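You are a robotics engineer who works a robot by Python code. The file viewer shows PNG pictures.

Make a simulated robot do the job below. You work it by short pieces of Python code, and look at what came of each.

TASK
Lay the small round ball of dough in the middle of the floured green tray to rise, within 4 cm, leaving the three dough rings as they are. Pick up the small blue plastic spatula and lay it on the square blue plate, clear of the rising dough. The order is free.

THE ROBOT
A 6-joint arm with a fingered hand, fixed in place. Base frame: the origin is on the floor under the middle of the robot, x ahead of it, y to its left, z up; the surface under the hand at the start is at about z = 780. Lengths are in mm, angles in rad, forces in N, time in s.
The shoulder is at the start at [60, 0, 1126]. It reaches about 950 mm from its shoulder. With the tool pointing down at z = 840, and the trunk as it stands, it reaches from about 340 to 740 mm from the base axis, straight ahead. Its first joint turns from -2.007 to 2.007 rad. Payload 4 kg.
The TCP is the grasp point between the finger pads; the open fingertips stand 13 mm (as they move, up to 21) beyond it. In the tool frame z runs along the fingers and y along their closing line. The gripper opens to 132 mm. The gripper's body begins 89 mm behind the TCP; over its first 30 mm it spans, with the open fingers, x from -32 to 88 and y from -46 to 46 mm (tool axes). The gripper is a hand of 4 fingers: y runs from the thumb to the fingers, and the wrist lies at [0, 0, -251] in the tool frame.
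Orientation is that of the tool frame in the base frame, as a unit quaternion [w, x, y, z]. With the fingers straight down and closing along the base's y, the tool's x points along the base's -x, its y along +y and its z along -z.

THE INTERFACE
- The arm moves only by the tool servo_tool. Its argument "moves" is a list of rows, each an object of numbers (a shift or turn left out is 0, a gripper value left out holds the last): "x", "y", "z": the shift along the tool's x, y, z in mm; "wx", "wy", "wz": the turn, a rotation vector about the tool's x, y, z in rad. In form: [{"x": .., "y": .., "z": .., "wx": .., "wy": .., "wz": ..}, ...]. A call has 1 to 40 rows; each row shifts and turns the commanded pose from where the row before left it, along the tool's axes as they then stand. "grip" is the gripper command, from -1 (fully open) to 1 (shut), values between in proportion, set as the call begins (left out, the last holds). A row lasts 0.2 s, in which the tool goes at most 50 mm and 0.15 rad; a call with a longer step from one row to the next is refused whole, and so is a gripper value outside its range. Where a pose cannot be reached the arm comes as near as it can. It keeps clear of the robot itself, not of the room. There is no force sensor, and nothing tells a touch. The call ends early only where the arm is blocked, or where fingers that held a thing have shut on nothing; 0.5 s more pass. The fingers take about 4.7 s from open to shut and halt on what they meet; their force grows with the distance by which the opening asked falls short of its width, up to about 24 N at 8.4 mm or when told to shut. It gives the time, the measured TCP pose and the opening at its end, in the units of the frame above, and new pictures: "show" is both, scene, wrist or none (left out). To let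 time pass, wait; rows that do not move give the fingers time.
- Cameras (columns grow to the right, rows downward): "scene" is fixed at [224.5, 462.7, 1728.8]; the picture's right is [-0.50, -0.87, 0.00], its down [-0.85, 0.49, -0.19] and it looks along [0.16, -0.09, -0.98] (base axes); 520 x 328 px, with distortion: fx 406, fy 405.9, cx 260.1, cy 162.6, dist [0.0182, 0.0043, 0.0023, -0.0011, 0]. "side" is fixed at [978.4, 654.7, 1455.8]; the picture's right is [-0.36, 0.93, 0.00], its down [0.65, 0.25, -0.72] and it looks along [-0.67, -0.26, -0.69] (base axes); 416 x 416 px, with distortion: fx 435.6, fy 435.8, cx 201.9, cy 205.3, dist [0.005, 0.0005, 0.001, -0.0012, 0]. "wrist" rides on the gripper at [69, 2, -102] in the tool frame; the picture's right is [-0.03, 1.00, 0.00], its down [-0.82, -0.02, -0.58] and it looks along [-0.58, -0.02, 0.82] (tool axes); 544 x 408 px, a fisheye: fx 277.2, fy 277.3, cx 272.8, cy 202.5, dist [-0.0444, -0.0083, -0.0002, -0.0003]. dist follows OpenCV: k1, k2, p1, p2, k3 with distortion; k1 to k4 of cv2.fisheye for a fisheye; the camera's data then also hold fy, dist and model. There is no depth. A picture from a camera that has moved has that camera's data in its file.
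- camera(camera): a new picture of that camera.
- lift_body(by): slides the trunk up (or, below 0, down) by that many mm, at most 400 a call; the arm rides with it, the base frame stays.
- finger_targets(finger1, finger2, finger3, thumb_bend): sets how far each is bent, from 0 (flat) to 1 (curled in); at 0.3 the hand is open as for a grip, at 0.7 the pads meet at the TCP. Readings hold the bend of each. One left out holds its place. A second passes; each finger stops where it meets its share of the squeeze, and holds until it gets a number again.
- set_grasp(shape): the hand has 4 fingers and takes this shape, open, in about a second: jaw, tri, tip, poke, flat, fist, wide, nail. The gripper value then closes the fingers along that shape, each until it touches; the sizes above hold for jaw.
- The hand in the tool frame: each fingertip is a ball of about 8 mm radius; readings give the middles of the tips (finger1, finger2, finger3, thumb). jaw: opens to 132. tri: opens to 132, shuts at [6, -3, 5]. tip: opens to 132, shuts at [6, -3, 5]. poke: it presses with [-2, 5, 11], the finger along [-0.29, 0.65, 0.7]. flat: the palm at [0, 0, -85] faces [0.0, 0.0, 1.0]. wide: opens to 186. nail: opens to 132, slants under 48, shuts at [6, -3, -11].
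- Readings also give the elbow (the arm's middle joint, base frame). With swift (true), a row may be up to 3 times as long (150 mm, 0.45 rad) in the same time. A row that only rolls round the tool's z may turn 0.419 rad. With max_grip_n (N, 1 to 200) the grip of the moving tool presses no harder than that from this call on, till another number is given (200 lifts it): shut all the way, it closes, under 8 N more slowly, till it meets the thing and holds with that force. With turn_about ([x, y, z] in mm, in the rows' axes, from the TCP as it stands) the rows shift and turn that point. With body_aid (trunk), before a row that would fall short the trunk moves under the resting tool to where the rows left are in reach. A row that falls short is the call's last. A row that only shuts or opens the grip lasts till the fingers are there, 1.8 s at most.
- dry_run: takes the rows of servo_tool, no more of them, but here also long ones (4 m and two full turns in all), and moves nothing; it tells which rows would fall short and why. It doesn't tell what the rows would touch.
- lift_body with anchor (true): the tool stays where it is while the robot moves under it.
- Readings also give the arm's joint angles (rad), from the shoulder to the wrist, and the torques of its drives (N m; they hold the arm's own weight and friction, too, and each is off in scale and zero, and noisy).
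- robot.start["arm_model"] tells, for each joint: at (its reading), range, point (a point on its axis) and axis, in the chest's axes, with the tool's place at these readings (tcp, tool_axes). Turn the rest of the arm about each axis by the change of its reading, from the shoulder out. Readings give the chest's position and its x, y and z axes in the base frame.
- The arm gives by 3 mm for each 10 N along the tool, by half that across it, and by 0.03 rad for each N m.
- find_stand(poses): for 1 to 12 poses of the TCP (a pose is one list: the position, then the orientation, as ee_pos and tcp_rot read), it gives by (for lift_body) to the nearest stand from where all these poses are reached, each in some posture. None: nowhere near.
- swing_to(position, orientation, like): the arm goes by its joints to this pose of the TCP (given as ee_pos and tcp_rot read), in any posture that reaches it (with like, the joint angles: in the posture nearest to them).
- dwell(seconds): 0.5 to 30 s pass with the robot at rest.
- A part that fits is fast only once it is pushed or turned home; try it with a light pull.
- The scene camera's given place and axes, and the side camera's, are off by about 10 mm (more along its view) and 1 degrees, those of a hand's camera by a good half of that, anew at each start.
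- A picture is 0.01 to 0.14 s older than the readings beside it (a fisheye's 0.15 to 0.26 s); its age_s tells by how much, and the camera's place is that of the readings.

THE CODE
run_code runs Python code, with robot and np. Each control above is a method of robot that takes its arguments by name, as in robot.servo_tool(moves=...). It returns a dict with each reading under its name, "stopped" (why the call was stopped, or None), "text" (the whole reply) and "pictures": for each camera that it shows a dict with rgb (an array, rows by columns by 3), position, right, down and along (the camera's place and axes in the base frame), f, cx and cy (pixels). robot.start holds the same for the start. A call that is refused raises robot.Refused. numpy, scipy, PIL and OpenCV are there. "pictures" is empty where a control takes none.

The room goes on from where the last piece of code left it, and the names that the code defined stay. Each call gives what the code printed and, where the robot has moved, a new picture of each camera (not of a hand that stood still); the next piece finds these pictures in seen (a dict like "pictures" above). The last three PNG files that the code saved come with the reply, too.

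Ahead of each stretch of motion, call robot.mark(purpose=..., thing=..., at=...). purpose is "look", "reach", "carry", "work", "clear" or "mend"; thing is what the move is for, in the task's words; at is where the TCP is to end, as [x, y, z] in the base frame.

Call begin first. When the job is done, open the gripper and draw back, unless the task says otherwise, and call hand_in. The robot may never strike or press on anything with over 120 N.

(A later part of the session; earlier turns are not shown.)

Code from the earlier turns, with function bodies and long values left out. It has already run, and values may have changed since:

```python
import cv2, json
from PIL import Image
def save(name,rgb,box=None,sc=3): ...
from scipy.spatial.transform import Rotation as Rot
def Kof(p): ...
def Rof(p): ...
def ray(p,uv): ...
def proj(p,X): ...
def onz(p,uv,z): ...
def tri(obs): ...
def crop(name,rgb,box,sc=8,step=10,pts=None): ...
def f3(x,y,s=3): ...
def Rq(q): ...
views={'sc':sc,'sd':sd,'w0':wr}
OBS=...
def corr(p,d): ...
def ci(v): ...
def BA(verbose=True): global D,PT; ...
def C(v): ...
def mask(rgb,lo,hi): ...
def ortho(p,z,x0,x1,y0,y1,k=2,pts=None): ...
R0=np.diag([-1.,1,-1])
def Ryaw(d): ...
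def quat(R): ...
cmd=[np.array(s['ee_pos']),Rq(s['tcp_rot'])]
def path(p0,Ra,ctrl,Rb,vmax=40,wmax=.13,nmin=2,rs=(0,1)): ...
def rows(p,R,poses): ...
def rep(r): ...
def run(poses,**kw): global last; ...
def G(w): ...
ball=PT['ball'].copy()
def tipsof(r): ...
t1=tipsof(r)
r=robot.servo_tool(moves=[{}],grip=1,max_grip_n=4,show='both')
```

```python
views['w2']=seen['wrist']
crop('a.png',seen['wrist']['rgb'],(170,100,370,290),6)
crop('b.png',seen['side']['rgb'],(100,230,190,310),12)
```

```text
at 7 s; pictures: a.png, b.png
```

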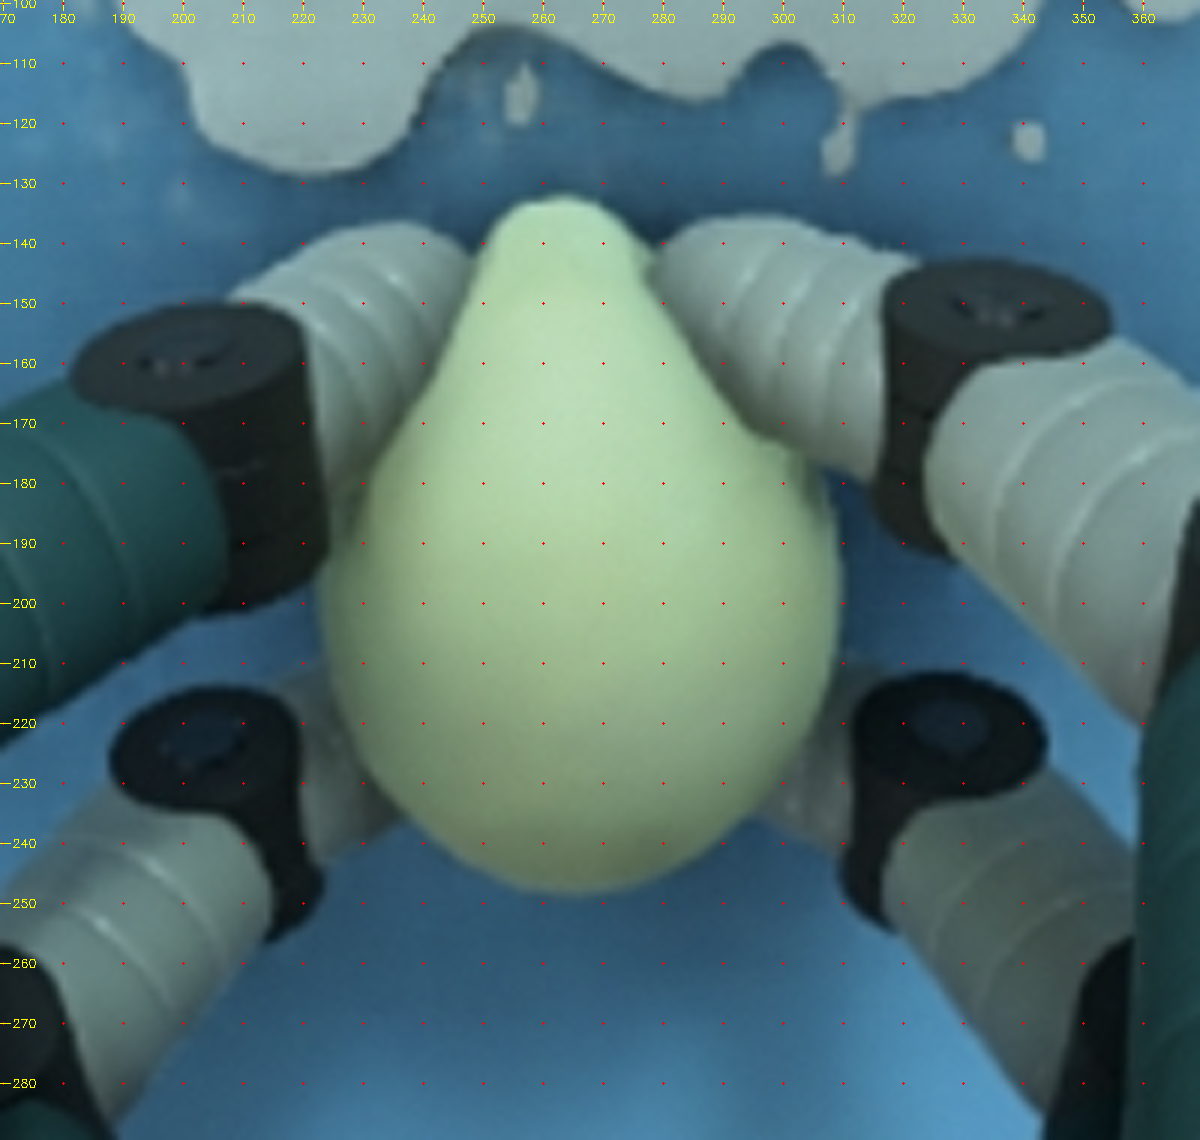

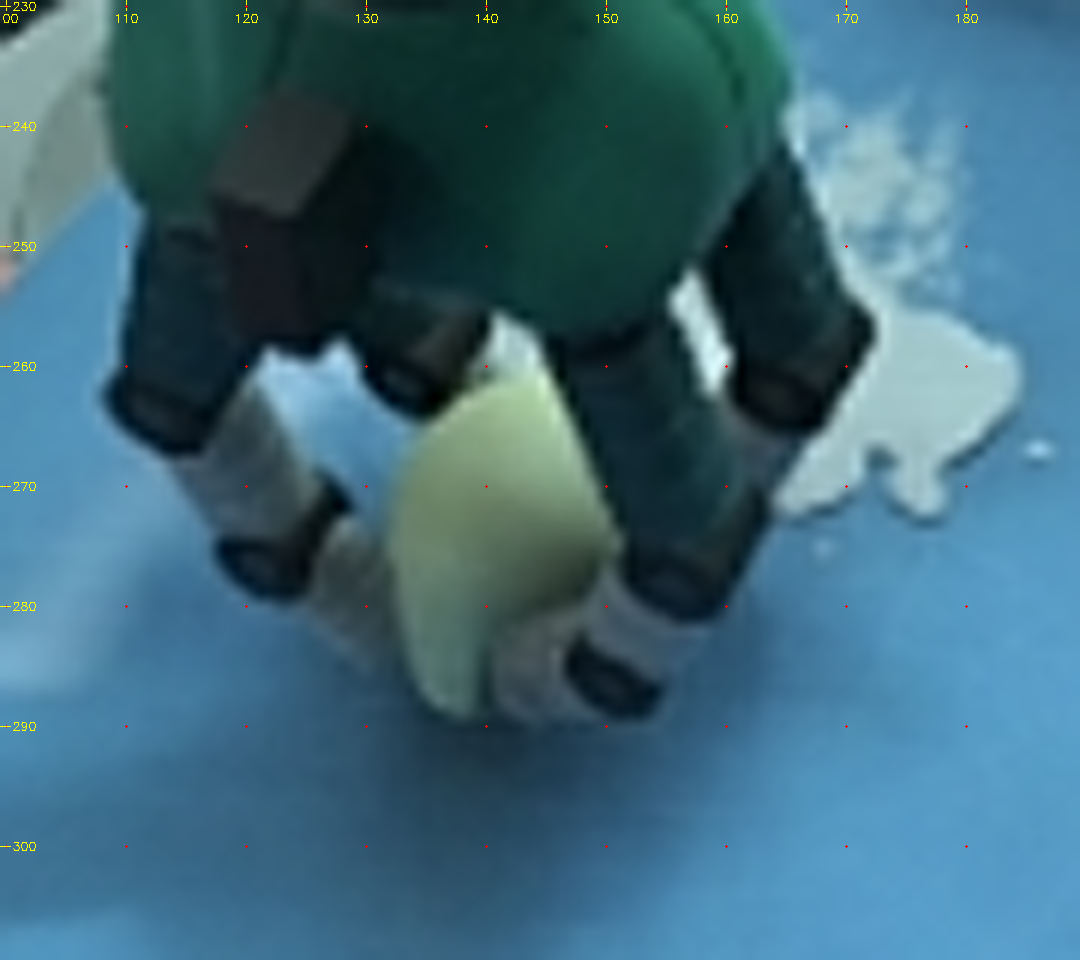

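```python
robot.mark(purpose='mend',thing='small round ball of dough',at=[558.5,376.5,803])
r=robot.servo_tool(moves=[{}],grip=G(26),show='both');rep(r)
crop('a.png',r['pictures']['wrist']['rgb'],(170,100,370,290),6)
crop('b.png',r['pictures']['side']['rgb'],(100,230,190,310),12) if 'side' in r['pictures'] else None
```

```text
stopped None
time_s 7.8
ee_pos [558.1, 376.6, 803.9]
tcp_rot [0.0, 0.0, 1.0, 0.0]
grip_width 27.8
bend [0.62, 0.62, 0.62, 0.61]
fingertips [[18.0, 20.8, 5.0], [-18.4, 21.4, 4.9], [-18.0, -20.4, 5.1], [18.7, -21.3, 5.3]]
joint angles [-0.648, 1.208, 0.0, 1.105, 0.0, 0.831, -0.922]
joint torques [0.9, -22.57, -0.43, -5.78, 0.15, -0.09, -0.01]
at 8 s; pictures: scene, wrist, side, a.png
```

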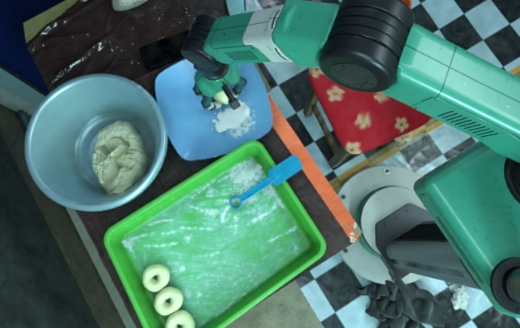

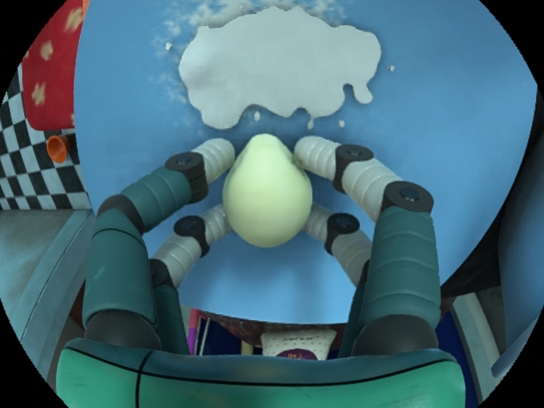

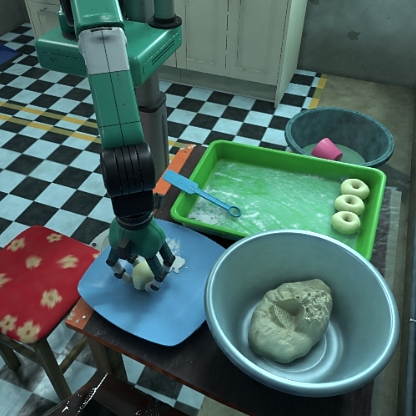

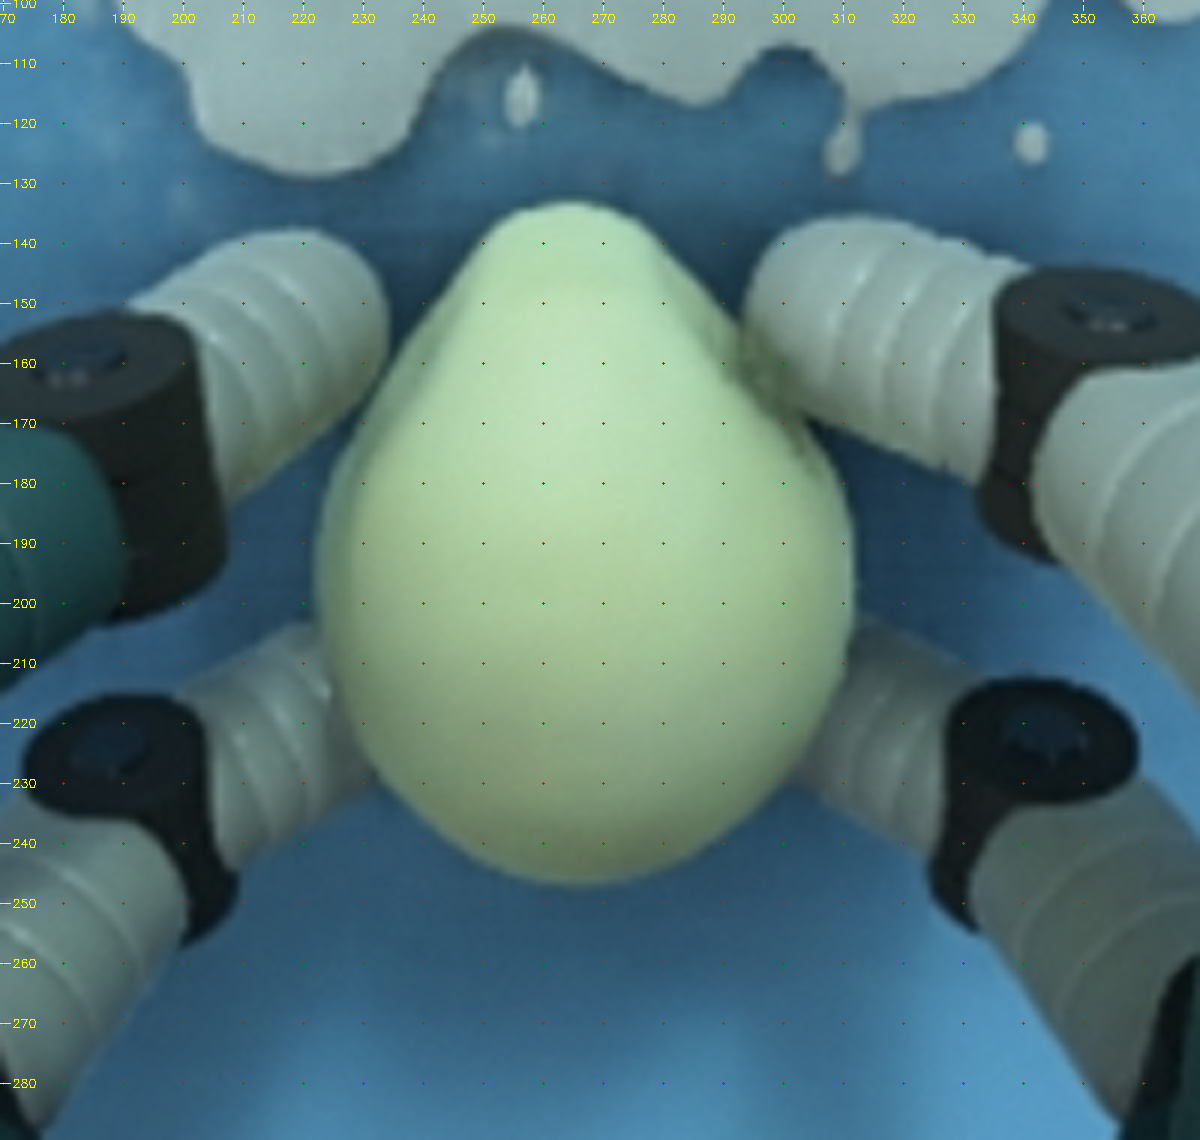

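```python
c=robot.camera(camera='wrist');print(c.get('time_s'),c['text'][:200])
crop('a.png',c['pictures']['wrist']['rgb'],(170,100,370,290),6)
crop('b.png',seen['side']['rgb'],(100,230,190,310),12)
```

```text
None taken
at 8 s; pictures: a.png, b.png
```

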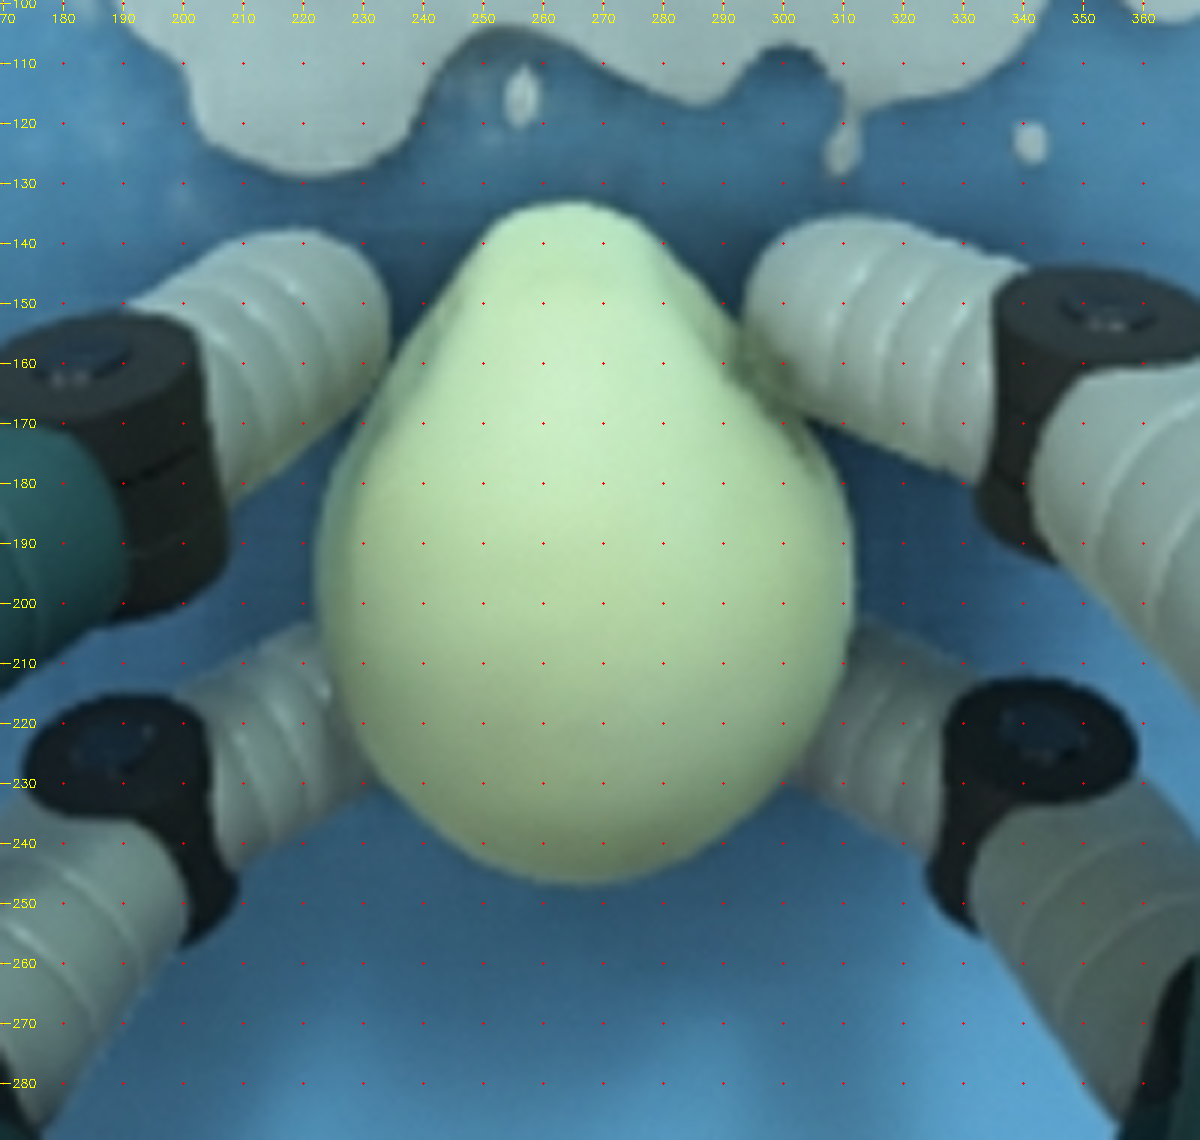

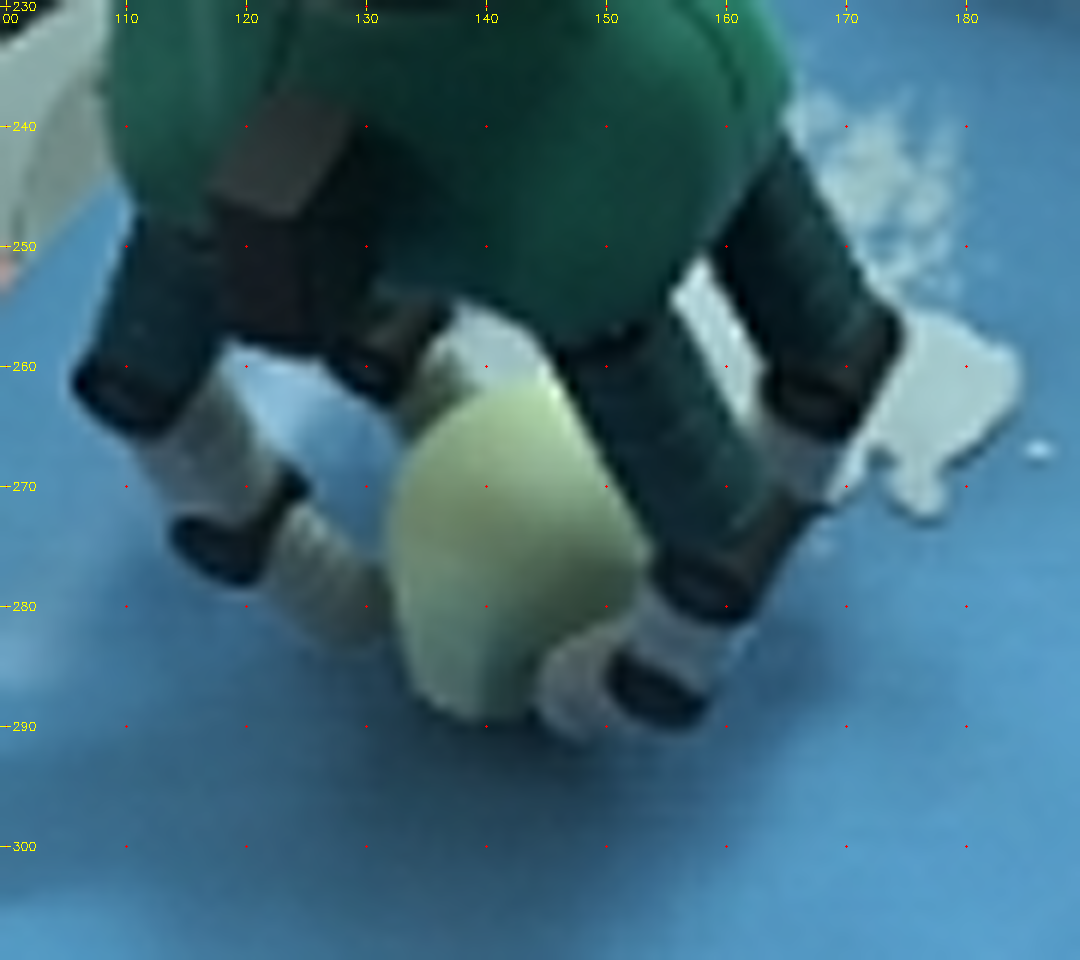

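```python
robot.mark(purpose='mend',thing='small round ball of dough',at=[558.5,376.5,803])
r=robot.servo_tool(moves=[{}],grip=G(15));print(r['grip_width'],r['fingertips'])
robot.mark(purpose='carry',thing='small round ball of dough',at=[263,566,804])
r=run(path(*cmd,[[558.7,376.5,830]],R0,vmax=10),show='both')
```

```text
16.1 [[18.1, 14.2, 3.7], [-17.5, 14.3, 4.0], [-18.5, -14.8, 5.7], [18.8, -14.7, 5.4]]
stopped None
time_s 10.4
ee_pos [557.2, 376.2, 830.8]
tcp_rot [0.0, 0.0, 1.0, 0.0]
grip_width 13.8
bend [0.65, 0.66, 0.65, 0.66]
fingertips [[17.7, 15.4, 6.5], [-18.1, 13.9, 4.8], [-17.6, -16.3, 4.9], [18.8, -14.7, 5.4]]
joint angles [-0.648, 1.157, 0.0, 1.122, 0.0, 0.862, -0.923]
joint torques [1.07, -22.83, 0.23, -6.17, 0.14, -0.06, -0.02]
cmd [558.7 376.5 830. ]
at 10 s; pictures: scene, wrist, side
```

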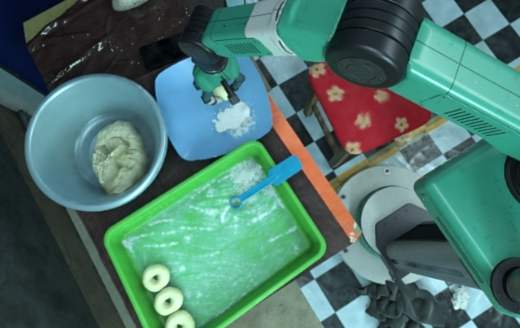

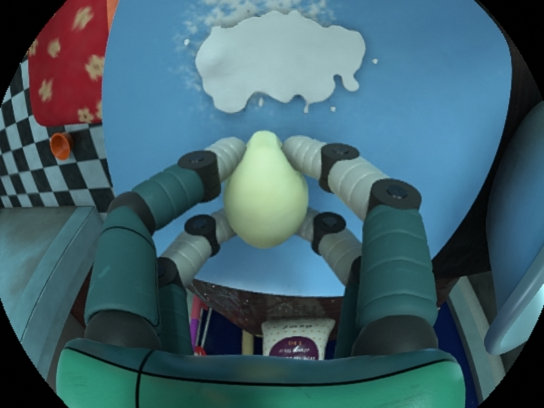

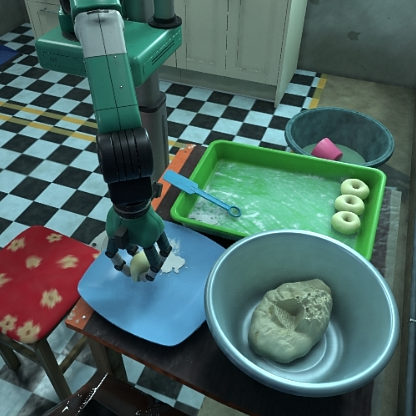

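```python
ps=path(*cmd,[[558,377,950],[400,430,910],[263,566,990],[263,566,840]],Ryaw(70),vmax=36,rs=(.08,.95))
ps=ps[:-1]+[(np.array([263,566,z],float),Ryaw(70)) for z in(835,824,815,808,804,802.5)]
for p,_ in ps: print(p.round(0),round(np.hypot(p[0]-580,p[1]-660)-150))
assert all(p[2]>875 for p,_ in ps if 370<p[0]<470)
robot.mark(purpose='carry',thing='small round ball of dough',at=[263,566,803])
r=run(ps,show='both')
```

```text
[558. 377. 837.] 134
[557. 377. 849.] 134
[552. 379. 865.] 132
[541. 384. 883.] 129
[523. 392. 898.] 124
[499. 403. 910.] 120
[473. 417. 919.] 116
[445. 433. 925.] 115
[415. 450. 930.] 117
[386. 469. 932.] 122
[358. 489. 933.] 130
[331. 508. 930.] 141
[307. 527. 923.] 153
[288. 544. 912.] 165
[274. 556. 894.] 173
[267. 562. 876.] 178
[264. 565. 859.] 180
[263. 566. 847.] 181
[263. 566. 835.] 181
[263. 566. 824.] 181
[263. 566. 815.] 181
[263. 566. 808.] 181
[263. 566. 804.] 181
[263. 566. 802.] 181
stopped None
time_s 15.5
ee_pos [261.7, 567.6, 803.4]
tcp_rot [-0.001, -0.571, 0.821, 0.0]
grip_width 13.5
bend [0.65, 0.66, 0.65, 0.66]
fingertips [[18.5, 15.2, 4.8], [-18.5, 14.7, 5.9], [-17.6, -16.2, 6.4], [18.8, -14.7, 5.4]]
joint angles [-1.229, 1.155, 0.0, 1.241, 0.0, 0.749, -1.56]
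joint torques [0.55, -20.35, 0.1, -5.14, 0.14, -0.14, -0.03]
cmd [263.  566.  802.5]
at 16 s; pictures: scene, wrist, side
```

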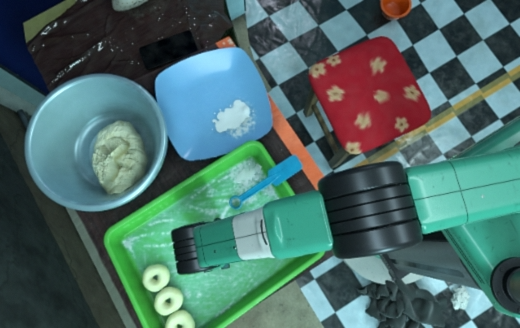

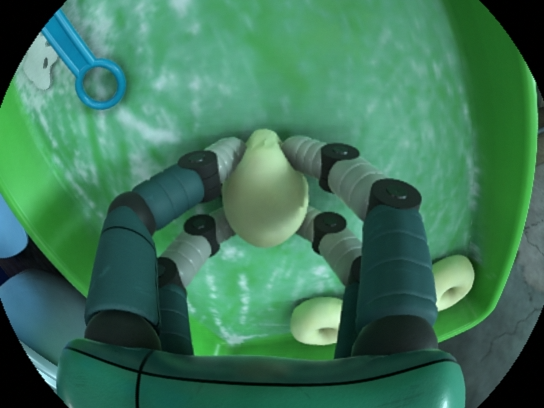

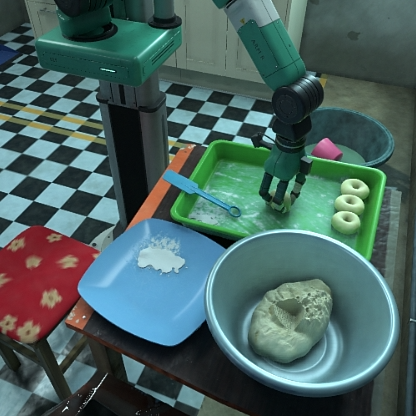

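```python
views['w3']=seen['wrist'];views['sd3']=seen['side'];views['sc3']=seen['scene']
crop('a.png',seen['wrist']['rgb'],(20,0,380,360),3,20,pts=proj(C('w3'),[PT[k] for k in('ring','sp1','sp2','sp3')]))
a=ortho(C('w3'),782.5,200,400,420,700,3);b=ortho(C('sc'),782.5,200,400,420,700,3)
Image.fromarray(np.vstack([a,b])).save('b.png')
crop('c.png',seen['side']['rgb'],(240,160,330,235),12)
```

```text
at 16 s; pictures: a.png, b.png, c.png
```

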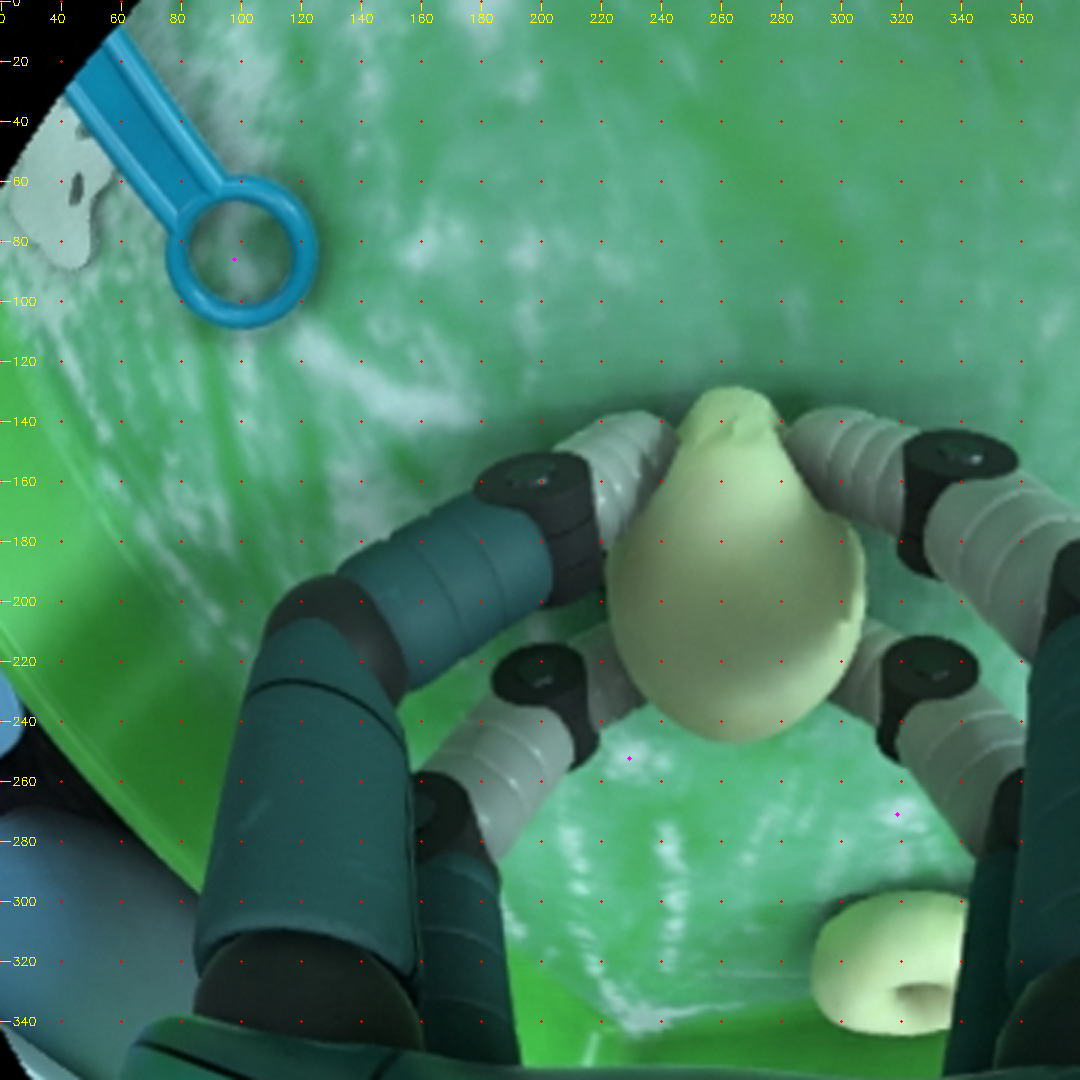

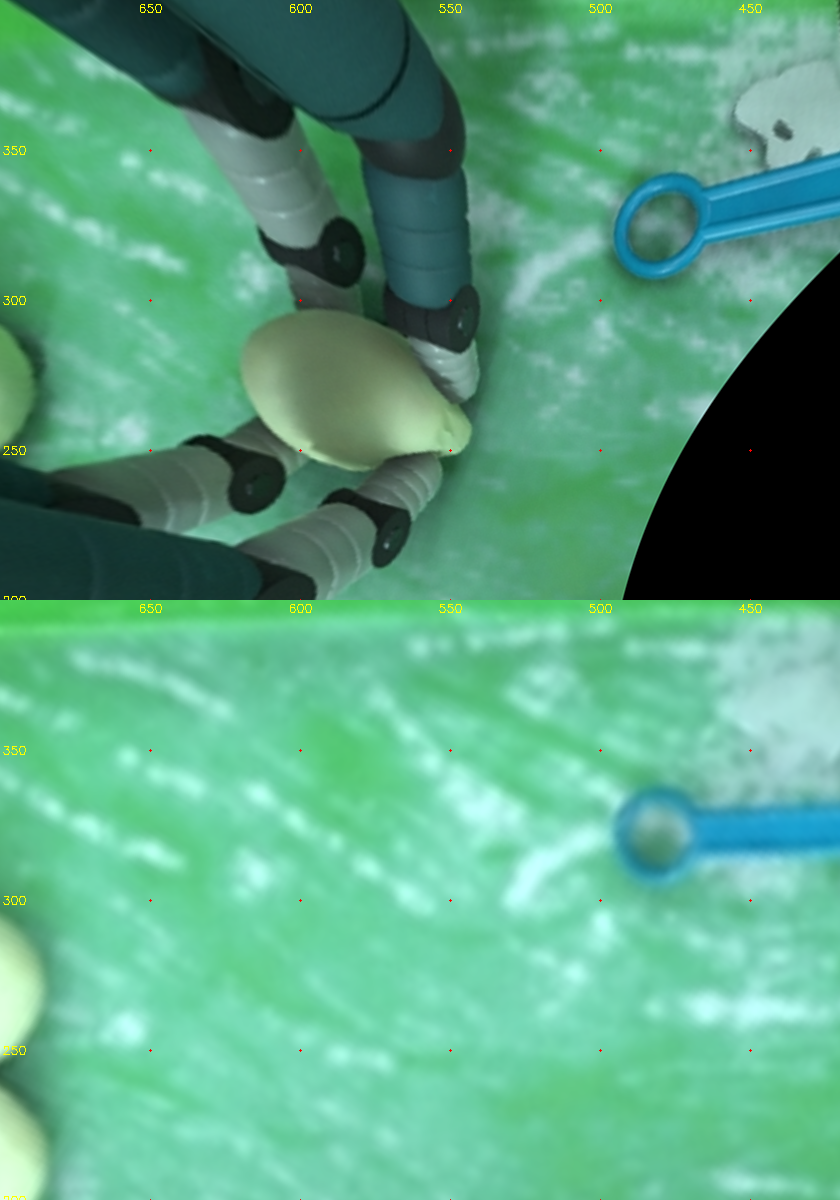

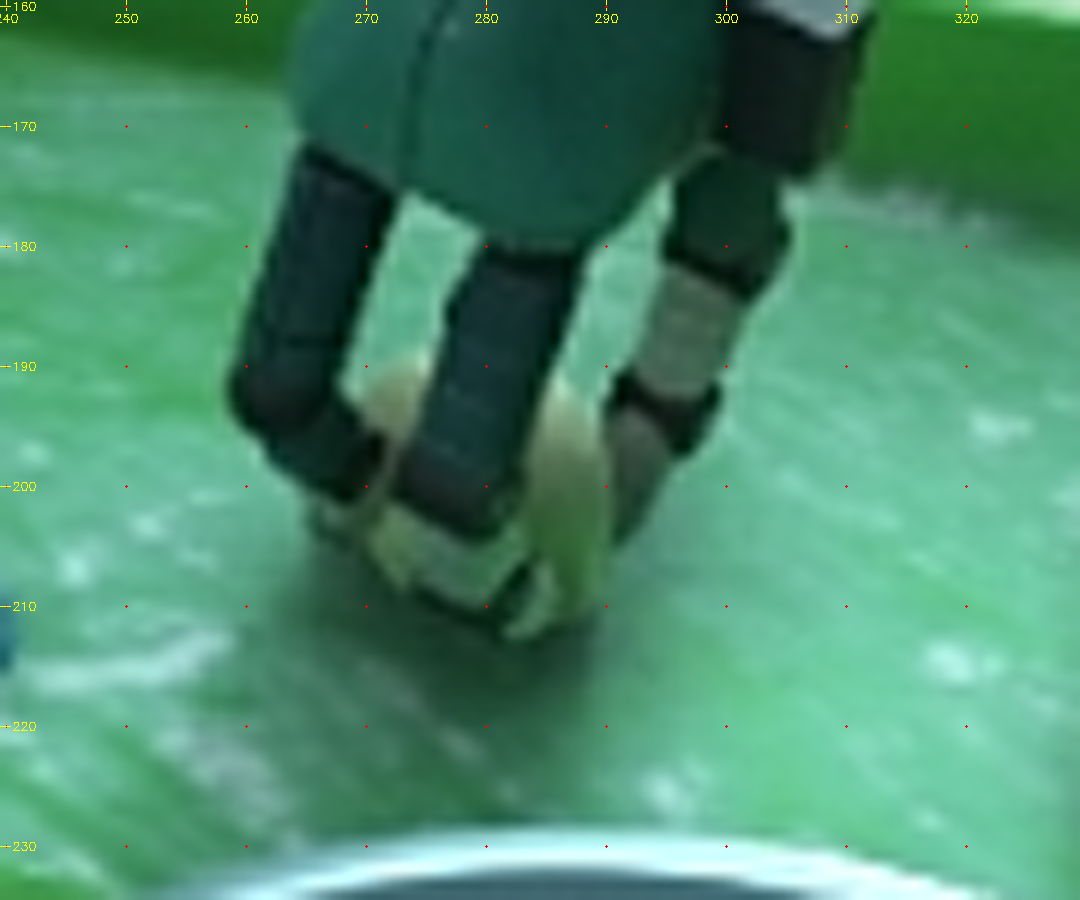

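```python
OBS['ring']['w3']=(100,83.3);OBS['sp1']['w3']=(318.5,270.5);OBS['sp2']['w3']=(230,253)
BA(False);print({k:PT[k].round(1) for k in('ball','dot1','ring','sp1','tc1')})
S,Sd=C('sc'),C('sd')
tipP=tri([(S,(298.6,160.3)),(Sd,(164.5,172.7))]);neck=tri([(S,(269,179.8)),(Sd,(196,190))]);print(tipP,neck)
robot.mark(purpose='clear',thing='small round ball of dough',at=[263,566,860])
r=robot.servo_tool(moves=[{}],grip=G(54),show='both');rep(r)
```

```text
cost 11.154840229351478
[[ -2.1028   5.9969   8.4461   0.0074   0.0021  -0.0276]
 [ -1.022    4.236  -13.0711  -0.0029  -0.0018   0.0023]
 [  3.5241   2.3764  -8.0636   0.003   -0.0004   0.0028]]
{'ball': array([559. , 376.7, 799.8]), 'dot1': array([499.6, 438.7, 783. ]), 'ring': array([320.5, 480.4, 787.3]), 'sp1': array([257.4, 657.4, 781.5]), 'tc1': array([686.4, 283. , 779.5])}
(array([320.3, 315.2, 848.1]), [0.2, 0.2]) (array([320.5, 390.3, 821. ]), [0.4, 0.4])
stopped None
time_s 16.5
ee_pos [262.3, 565.5, 802.5]
tcp_rot [-0.002, -0.571, 0.821, -0.001]
grip_width 53.2
bend [0.54, 0.54, 0.54, 0.54]
fingertips [[18.0, 34.7, 6.3], [-17.9, 34.7, 5.5], [-18.4, -35.3, 5.7], [19.7, -35.0, 4.6]]
joint angles [-1.229, 1.155, 0.0, 1.246, 0.0, 0.744, -1.56]
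joint torques [0.83, -22.87, 0.12, -6.22, 0.04, -0.06, -0.05]
at 17 s; pictures: scene, wrist, side
```

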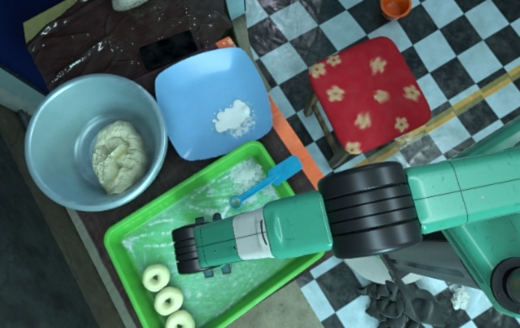

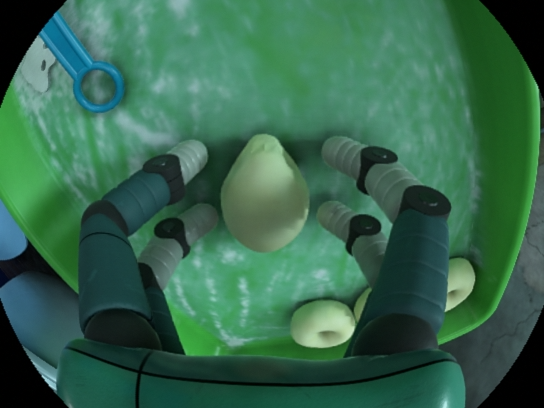

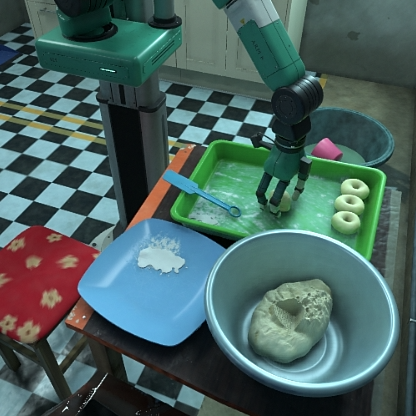

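```python
views['w4']=seen['wrist']
Rsp=Rot.from_euler('x',-20.2,degrees=True).as_matrix()@Ryaw(90)
gp=np.array([320.5,421,809.3]);tg=gp-4.5*Rsp[:,2];pre=tg-45*Rsp[:,2];print(tg,pre)
r=run(path(*cmd,[[263,566,855]],Ryaw(70),vmax=24))
robot.mark(purpose='reach',thing='small blue plastic spatula',at=tg.round(1).tolist())
r=run(path(*cmd,[[275,540,885],pre-40*Rsp[:,2],pre],Rsp,vmax=32,rs=(0,.9)),grip=G(36),show='both')
```

```text
[320.5       422.5538419 813.5232186] [320.5        438.09226085 855.75540463]
stopped None
time_s 17.7
ee_pos [260.5, 566.7, 856.2]
tcp_rot [-0.001, -0.571, 0.821, 0.0]
grip_width 53.1
bend [0.53, 0.54, 0.54, 0.54]
fingertips [[18.0, 34.7, 6.3], [-17.9, 34.7, 5.5], [-18.4, -35.3, 5.7], [19.7, -35.0, 4.6]]
joint angles [-1.229, 1.056, 0.0, 1.271, 0.0, 0.817, -1.56]
joint torques [1.27, -21.74, -0.32, -5.96, 0.11, -0.09, -0.07]
cmd [263. 566. 855.]
stopped None
time_s 19.8
ee_pos [320.3, 436.1, 855.6]
tcp_rot [-0.125, -0.695, 0.697, -0.123]
grip_width 35.5
bend [0.59, 0.59, 0.59, 0.59]
fingertips [[17.8, 25.9, 4.9], [-18.1, 25.4, 5.1], [-17.6, -25.9, 5.1], [19.4, -26.2, 5.2]]
joint angles [-1.11, 1.047, 0.0, 1.358, -0.175, 1.063, -1.92]
joint torques [0.86, -21.87, -0.11, -5.06, -0.14, 0.17, -0.01]
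cmd [320.5 438.1 855.8]
at 20 s; pictures: scene, wrist, side
```

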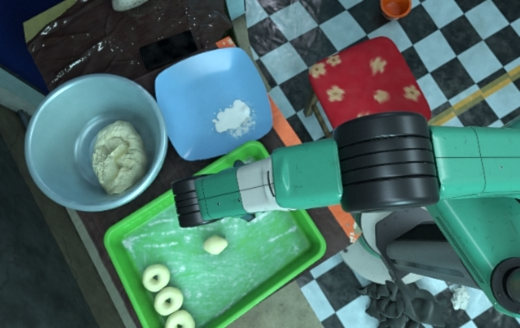

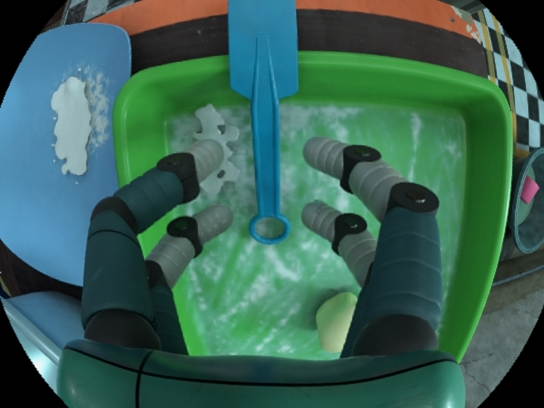

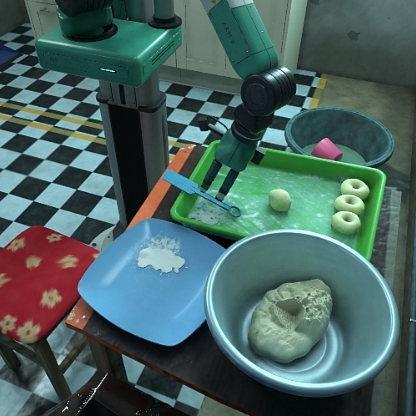

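```python
views['w5']=seen['wrist'];views['sd5']=seen['side'];views['sc5']=seen['scene']
crop('a.png',seen['wrist']['rgb'],(180,0,360,260),5,pts=proj(C('w5'),[PT['ring'],neck[0],gp]+list(tipsof(r))))
zs=lambda X,Y:787.3+(480.4-Y)*.368
Image.fromarray(np.vstack([ortho(C(v),zs,290,350,305,505,6) for v in('w5','w3','sc','sd')])).save('b.png')
a=cv2.resize(seen['scene']['rgb'][220:270,190:240],None,fx=10,fy=10,interpolation=cv2.INTER_CUBIC);b=cv2.resize(seen['side']['rgb'][175:225,255:305],None,fx=10,fy=10,interpolation=cv2.INTER_CUBIC)
Image.fromarray(np.hstack([a,b])).save('c.png')
```

```text
at 20 s; pictures: a.png, b.png, c.png
```

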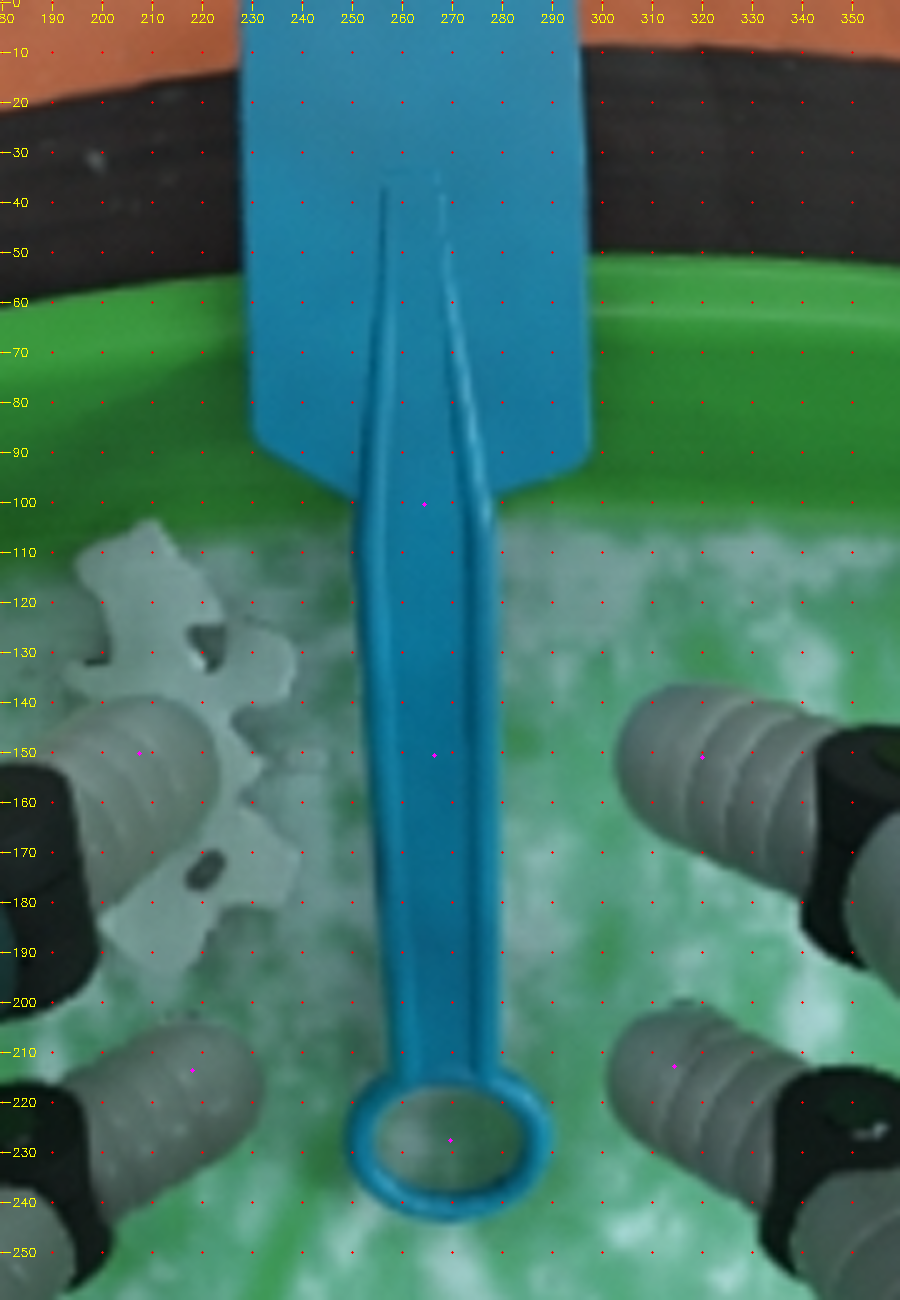

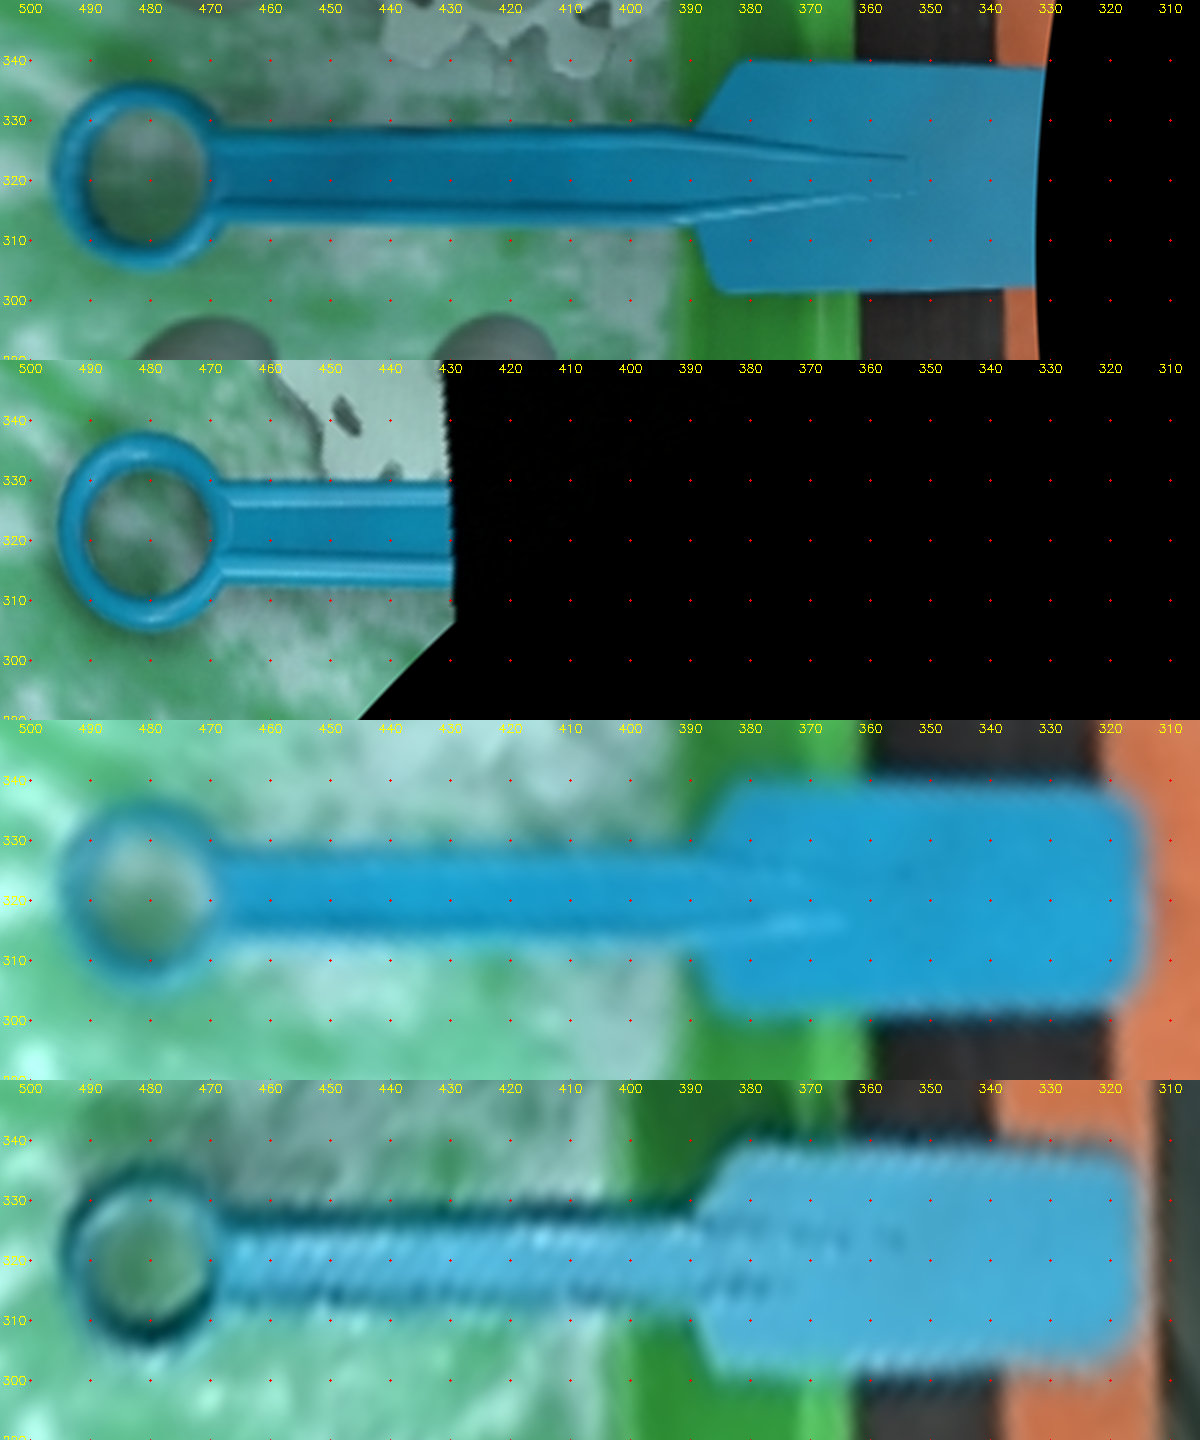

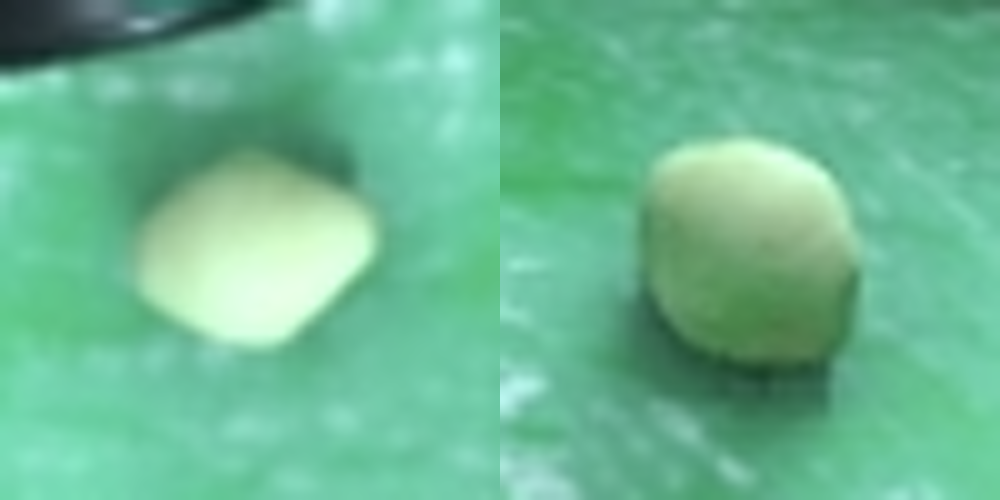

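```python
tg2=tg+np.array([.4,.5,-.6])
robot.mark(purpose='reach',thing='small blue plastic spatula',at=tg2.round(1).tolist())
r=run(path(*cmd,[tg2],Rsp,vmax=15))
assert np.linalg.norm(np.array(r['ee_pos'])-tg2)<3 and r['stopped'] is None
r=robot.servo_tool(moves=[{}],grip=1,max_grip_n=6,show='both');rep(r)
crop('a.png',r['pictures']['wrist']['rgb'],(160,40,380,320),4)
```

```text
stopped None
time_s 21.3
ee_pos [320.3, 423.4, 813.1]
tcp_rot [-0.125, -0.695, 0.697, -0.123]
grip_width 35.5
bend [0.59, 0.59, 0.59, 0.59]
fingertips [[17.8, 25.9, 4.9], [-18.1, 25.4, 5.1], [-17.6, -25.9, 5.1], [19.4, -26.2, 5.2]]
joint angles [-1.098, 1.105, 0.0, 1.396, -0.19, 0.965, -1.908]
joint torques [1.15, -21.48, -0.24, -4.3, -0.09, 0.3, -0.17]
cmd [320.9 423.1 812.9]
stopped None
time_s 22.9
ee_pos [320.3, 423.0, 813.6]
tcp_rot [-0.125, -0.695, 0.697, -0.123]
grip_width 9.4
bend [0.65, 0.67, 0.65, 0.68]
fingertips [[17.8, 14.7, 5.7], [-18.3, 13.4, 6.0], [-18.6, -15.7, 5.3], [18.8, -12.4, 5.7]]
joint angles [-1.098, 1.103, 0.0, 1.4, -0.19, 0.965, -1.908]
joint torques [0.42, -21.39, -0.49, -5.16, 0.03, 0.36, -0.08]
at 23 s; pictures: scene, wrist, side, a.png
```

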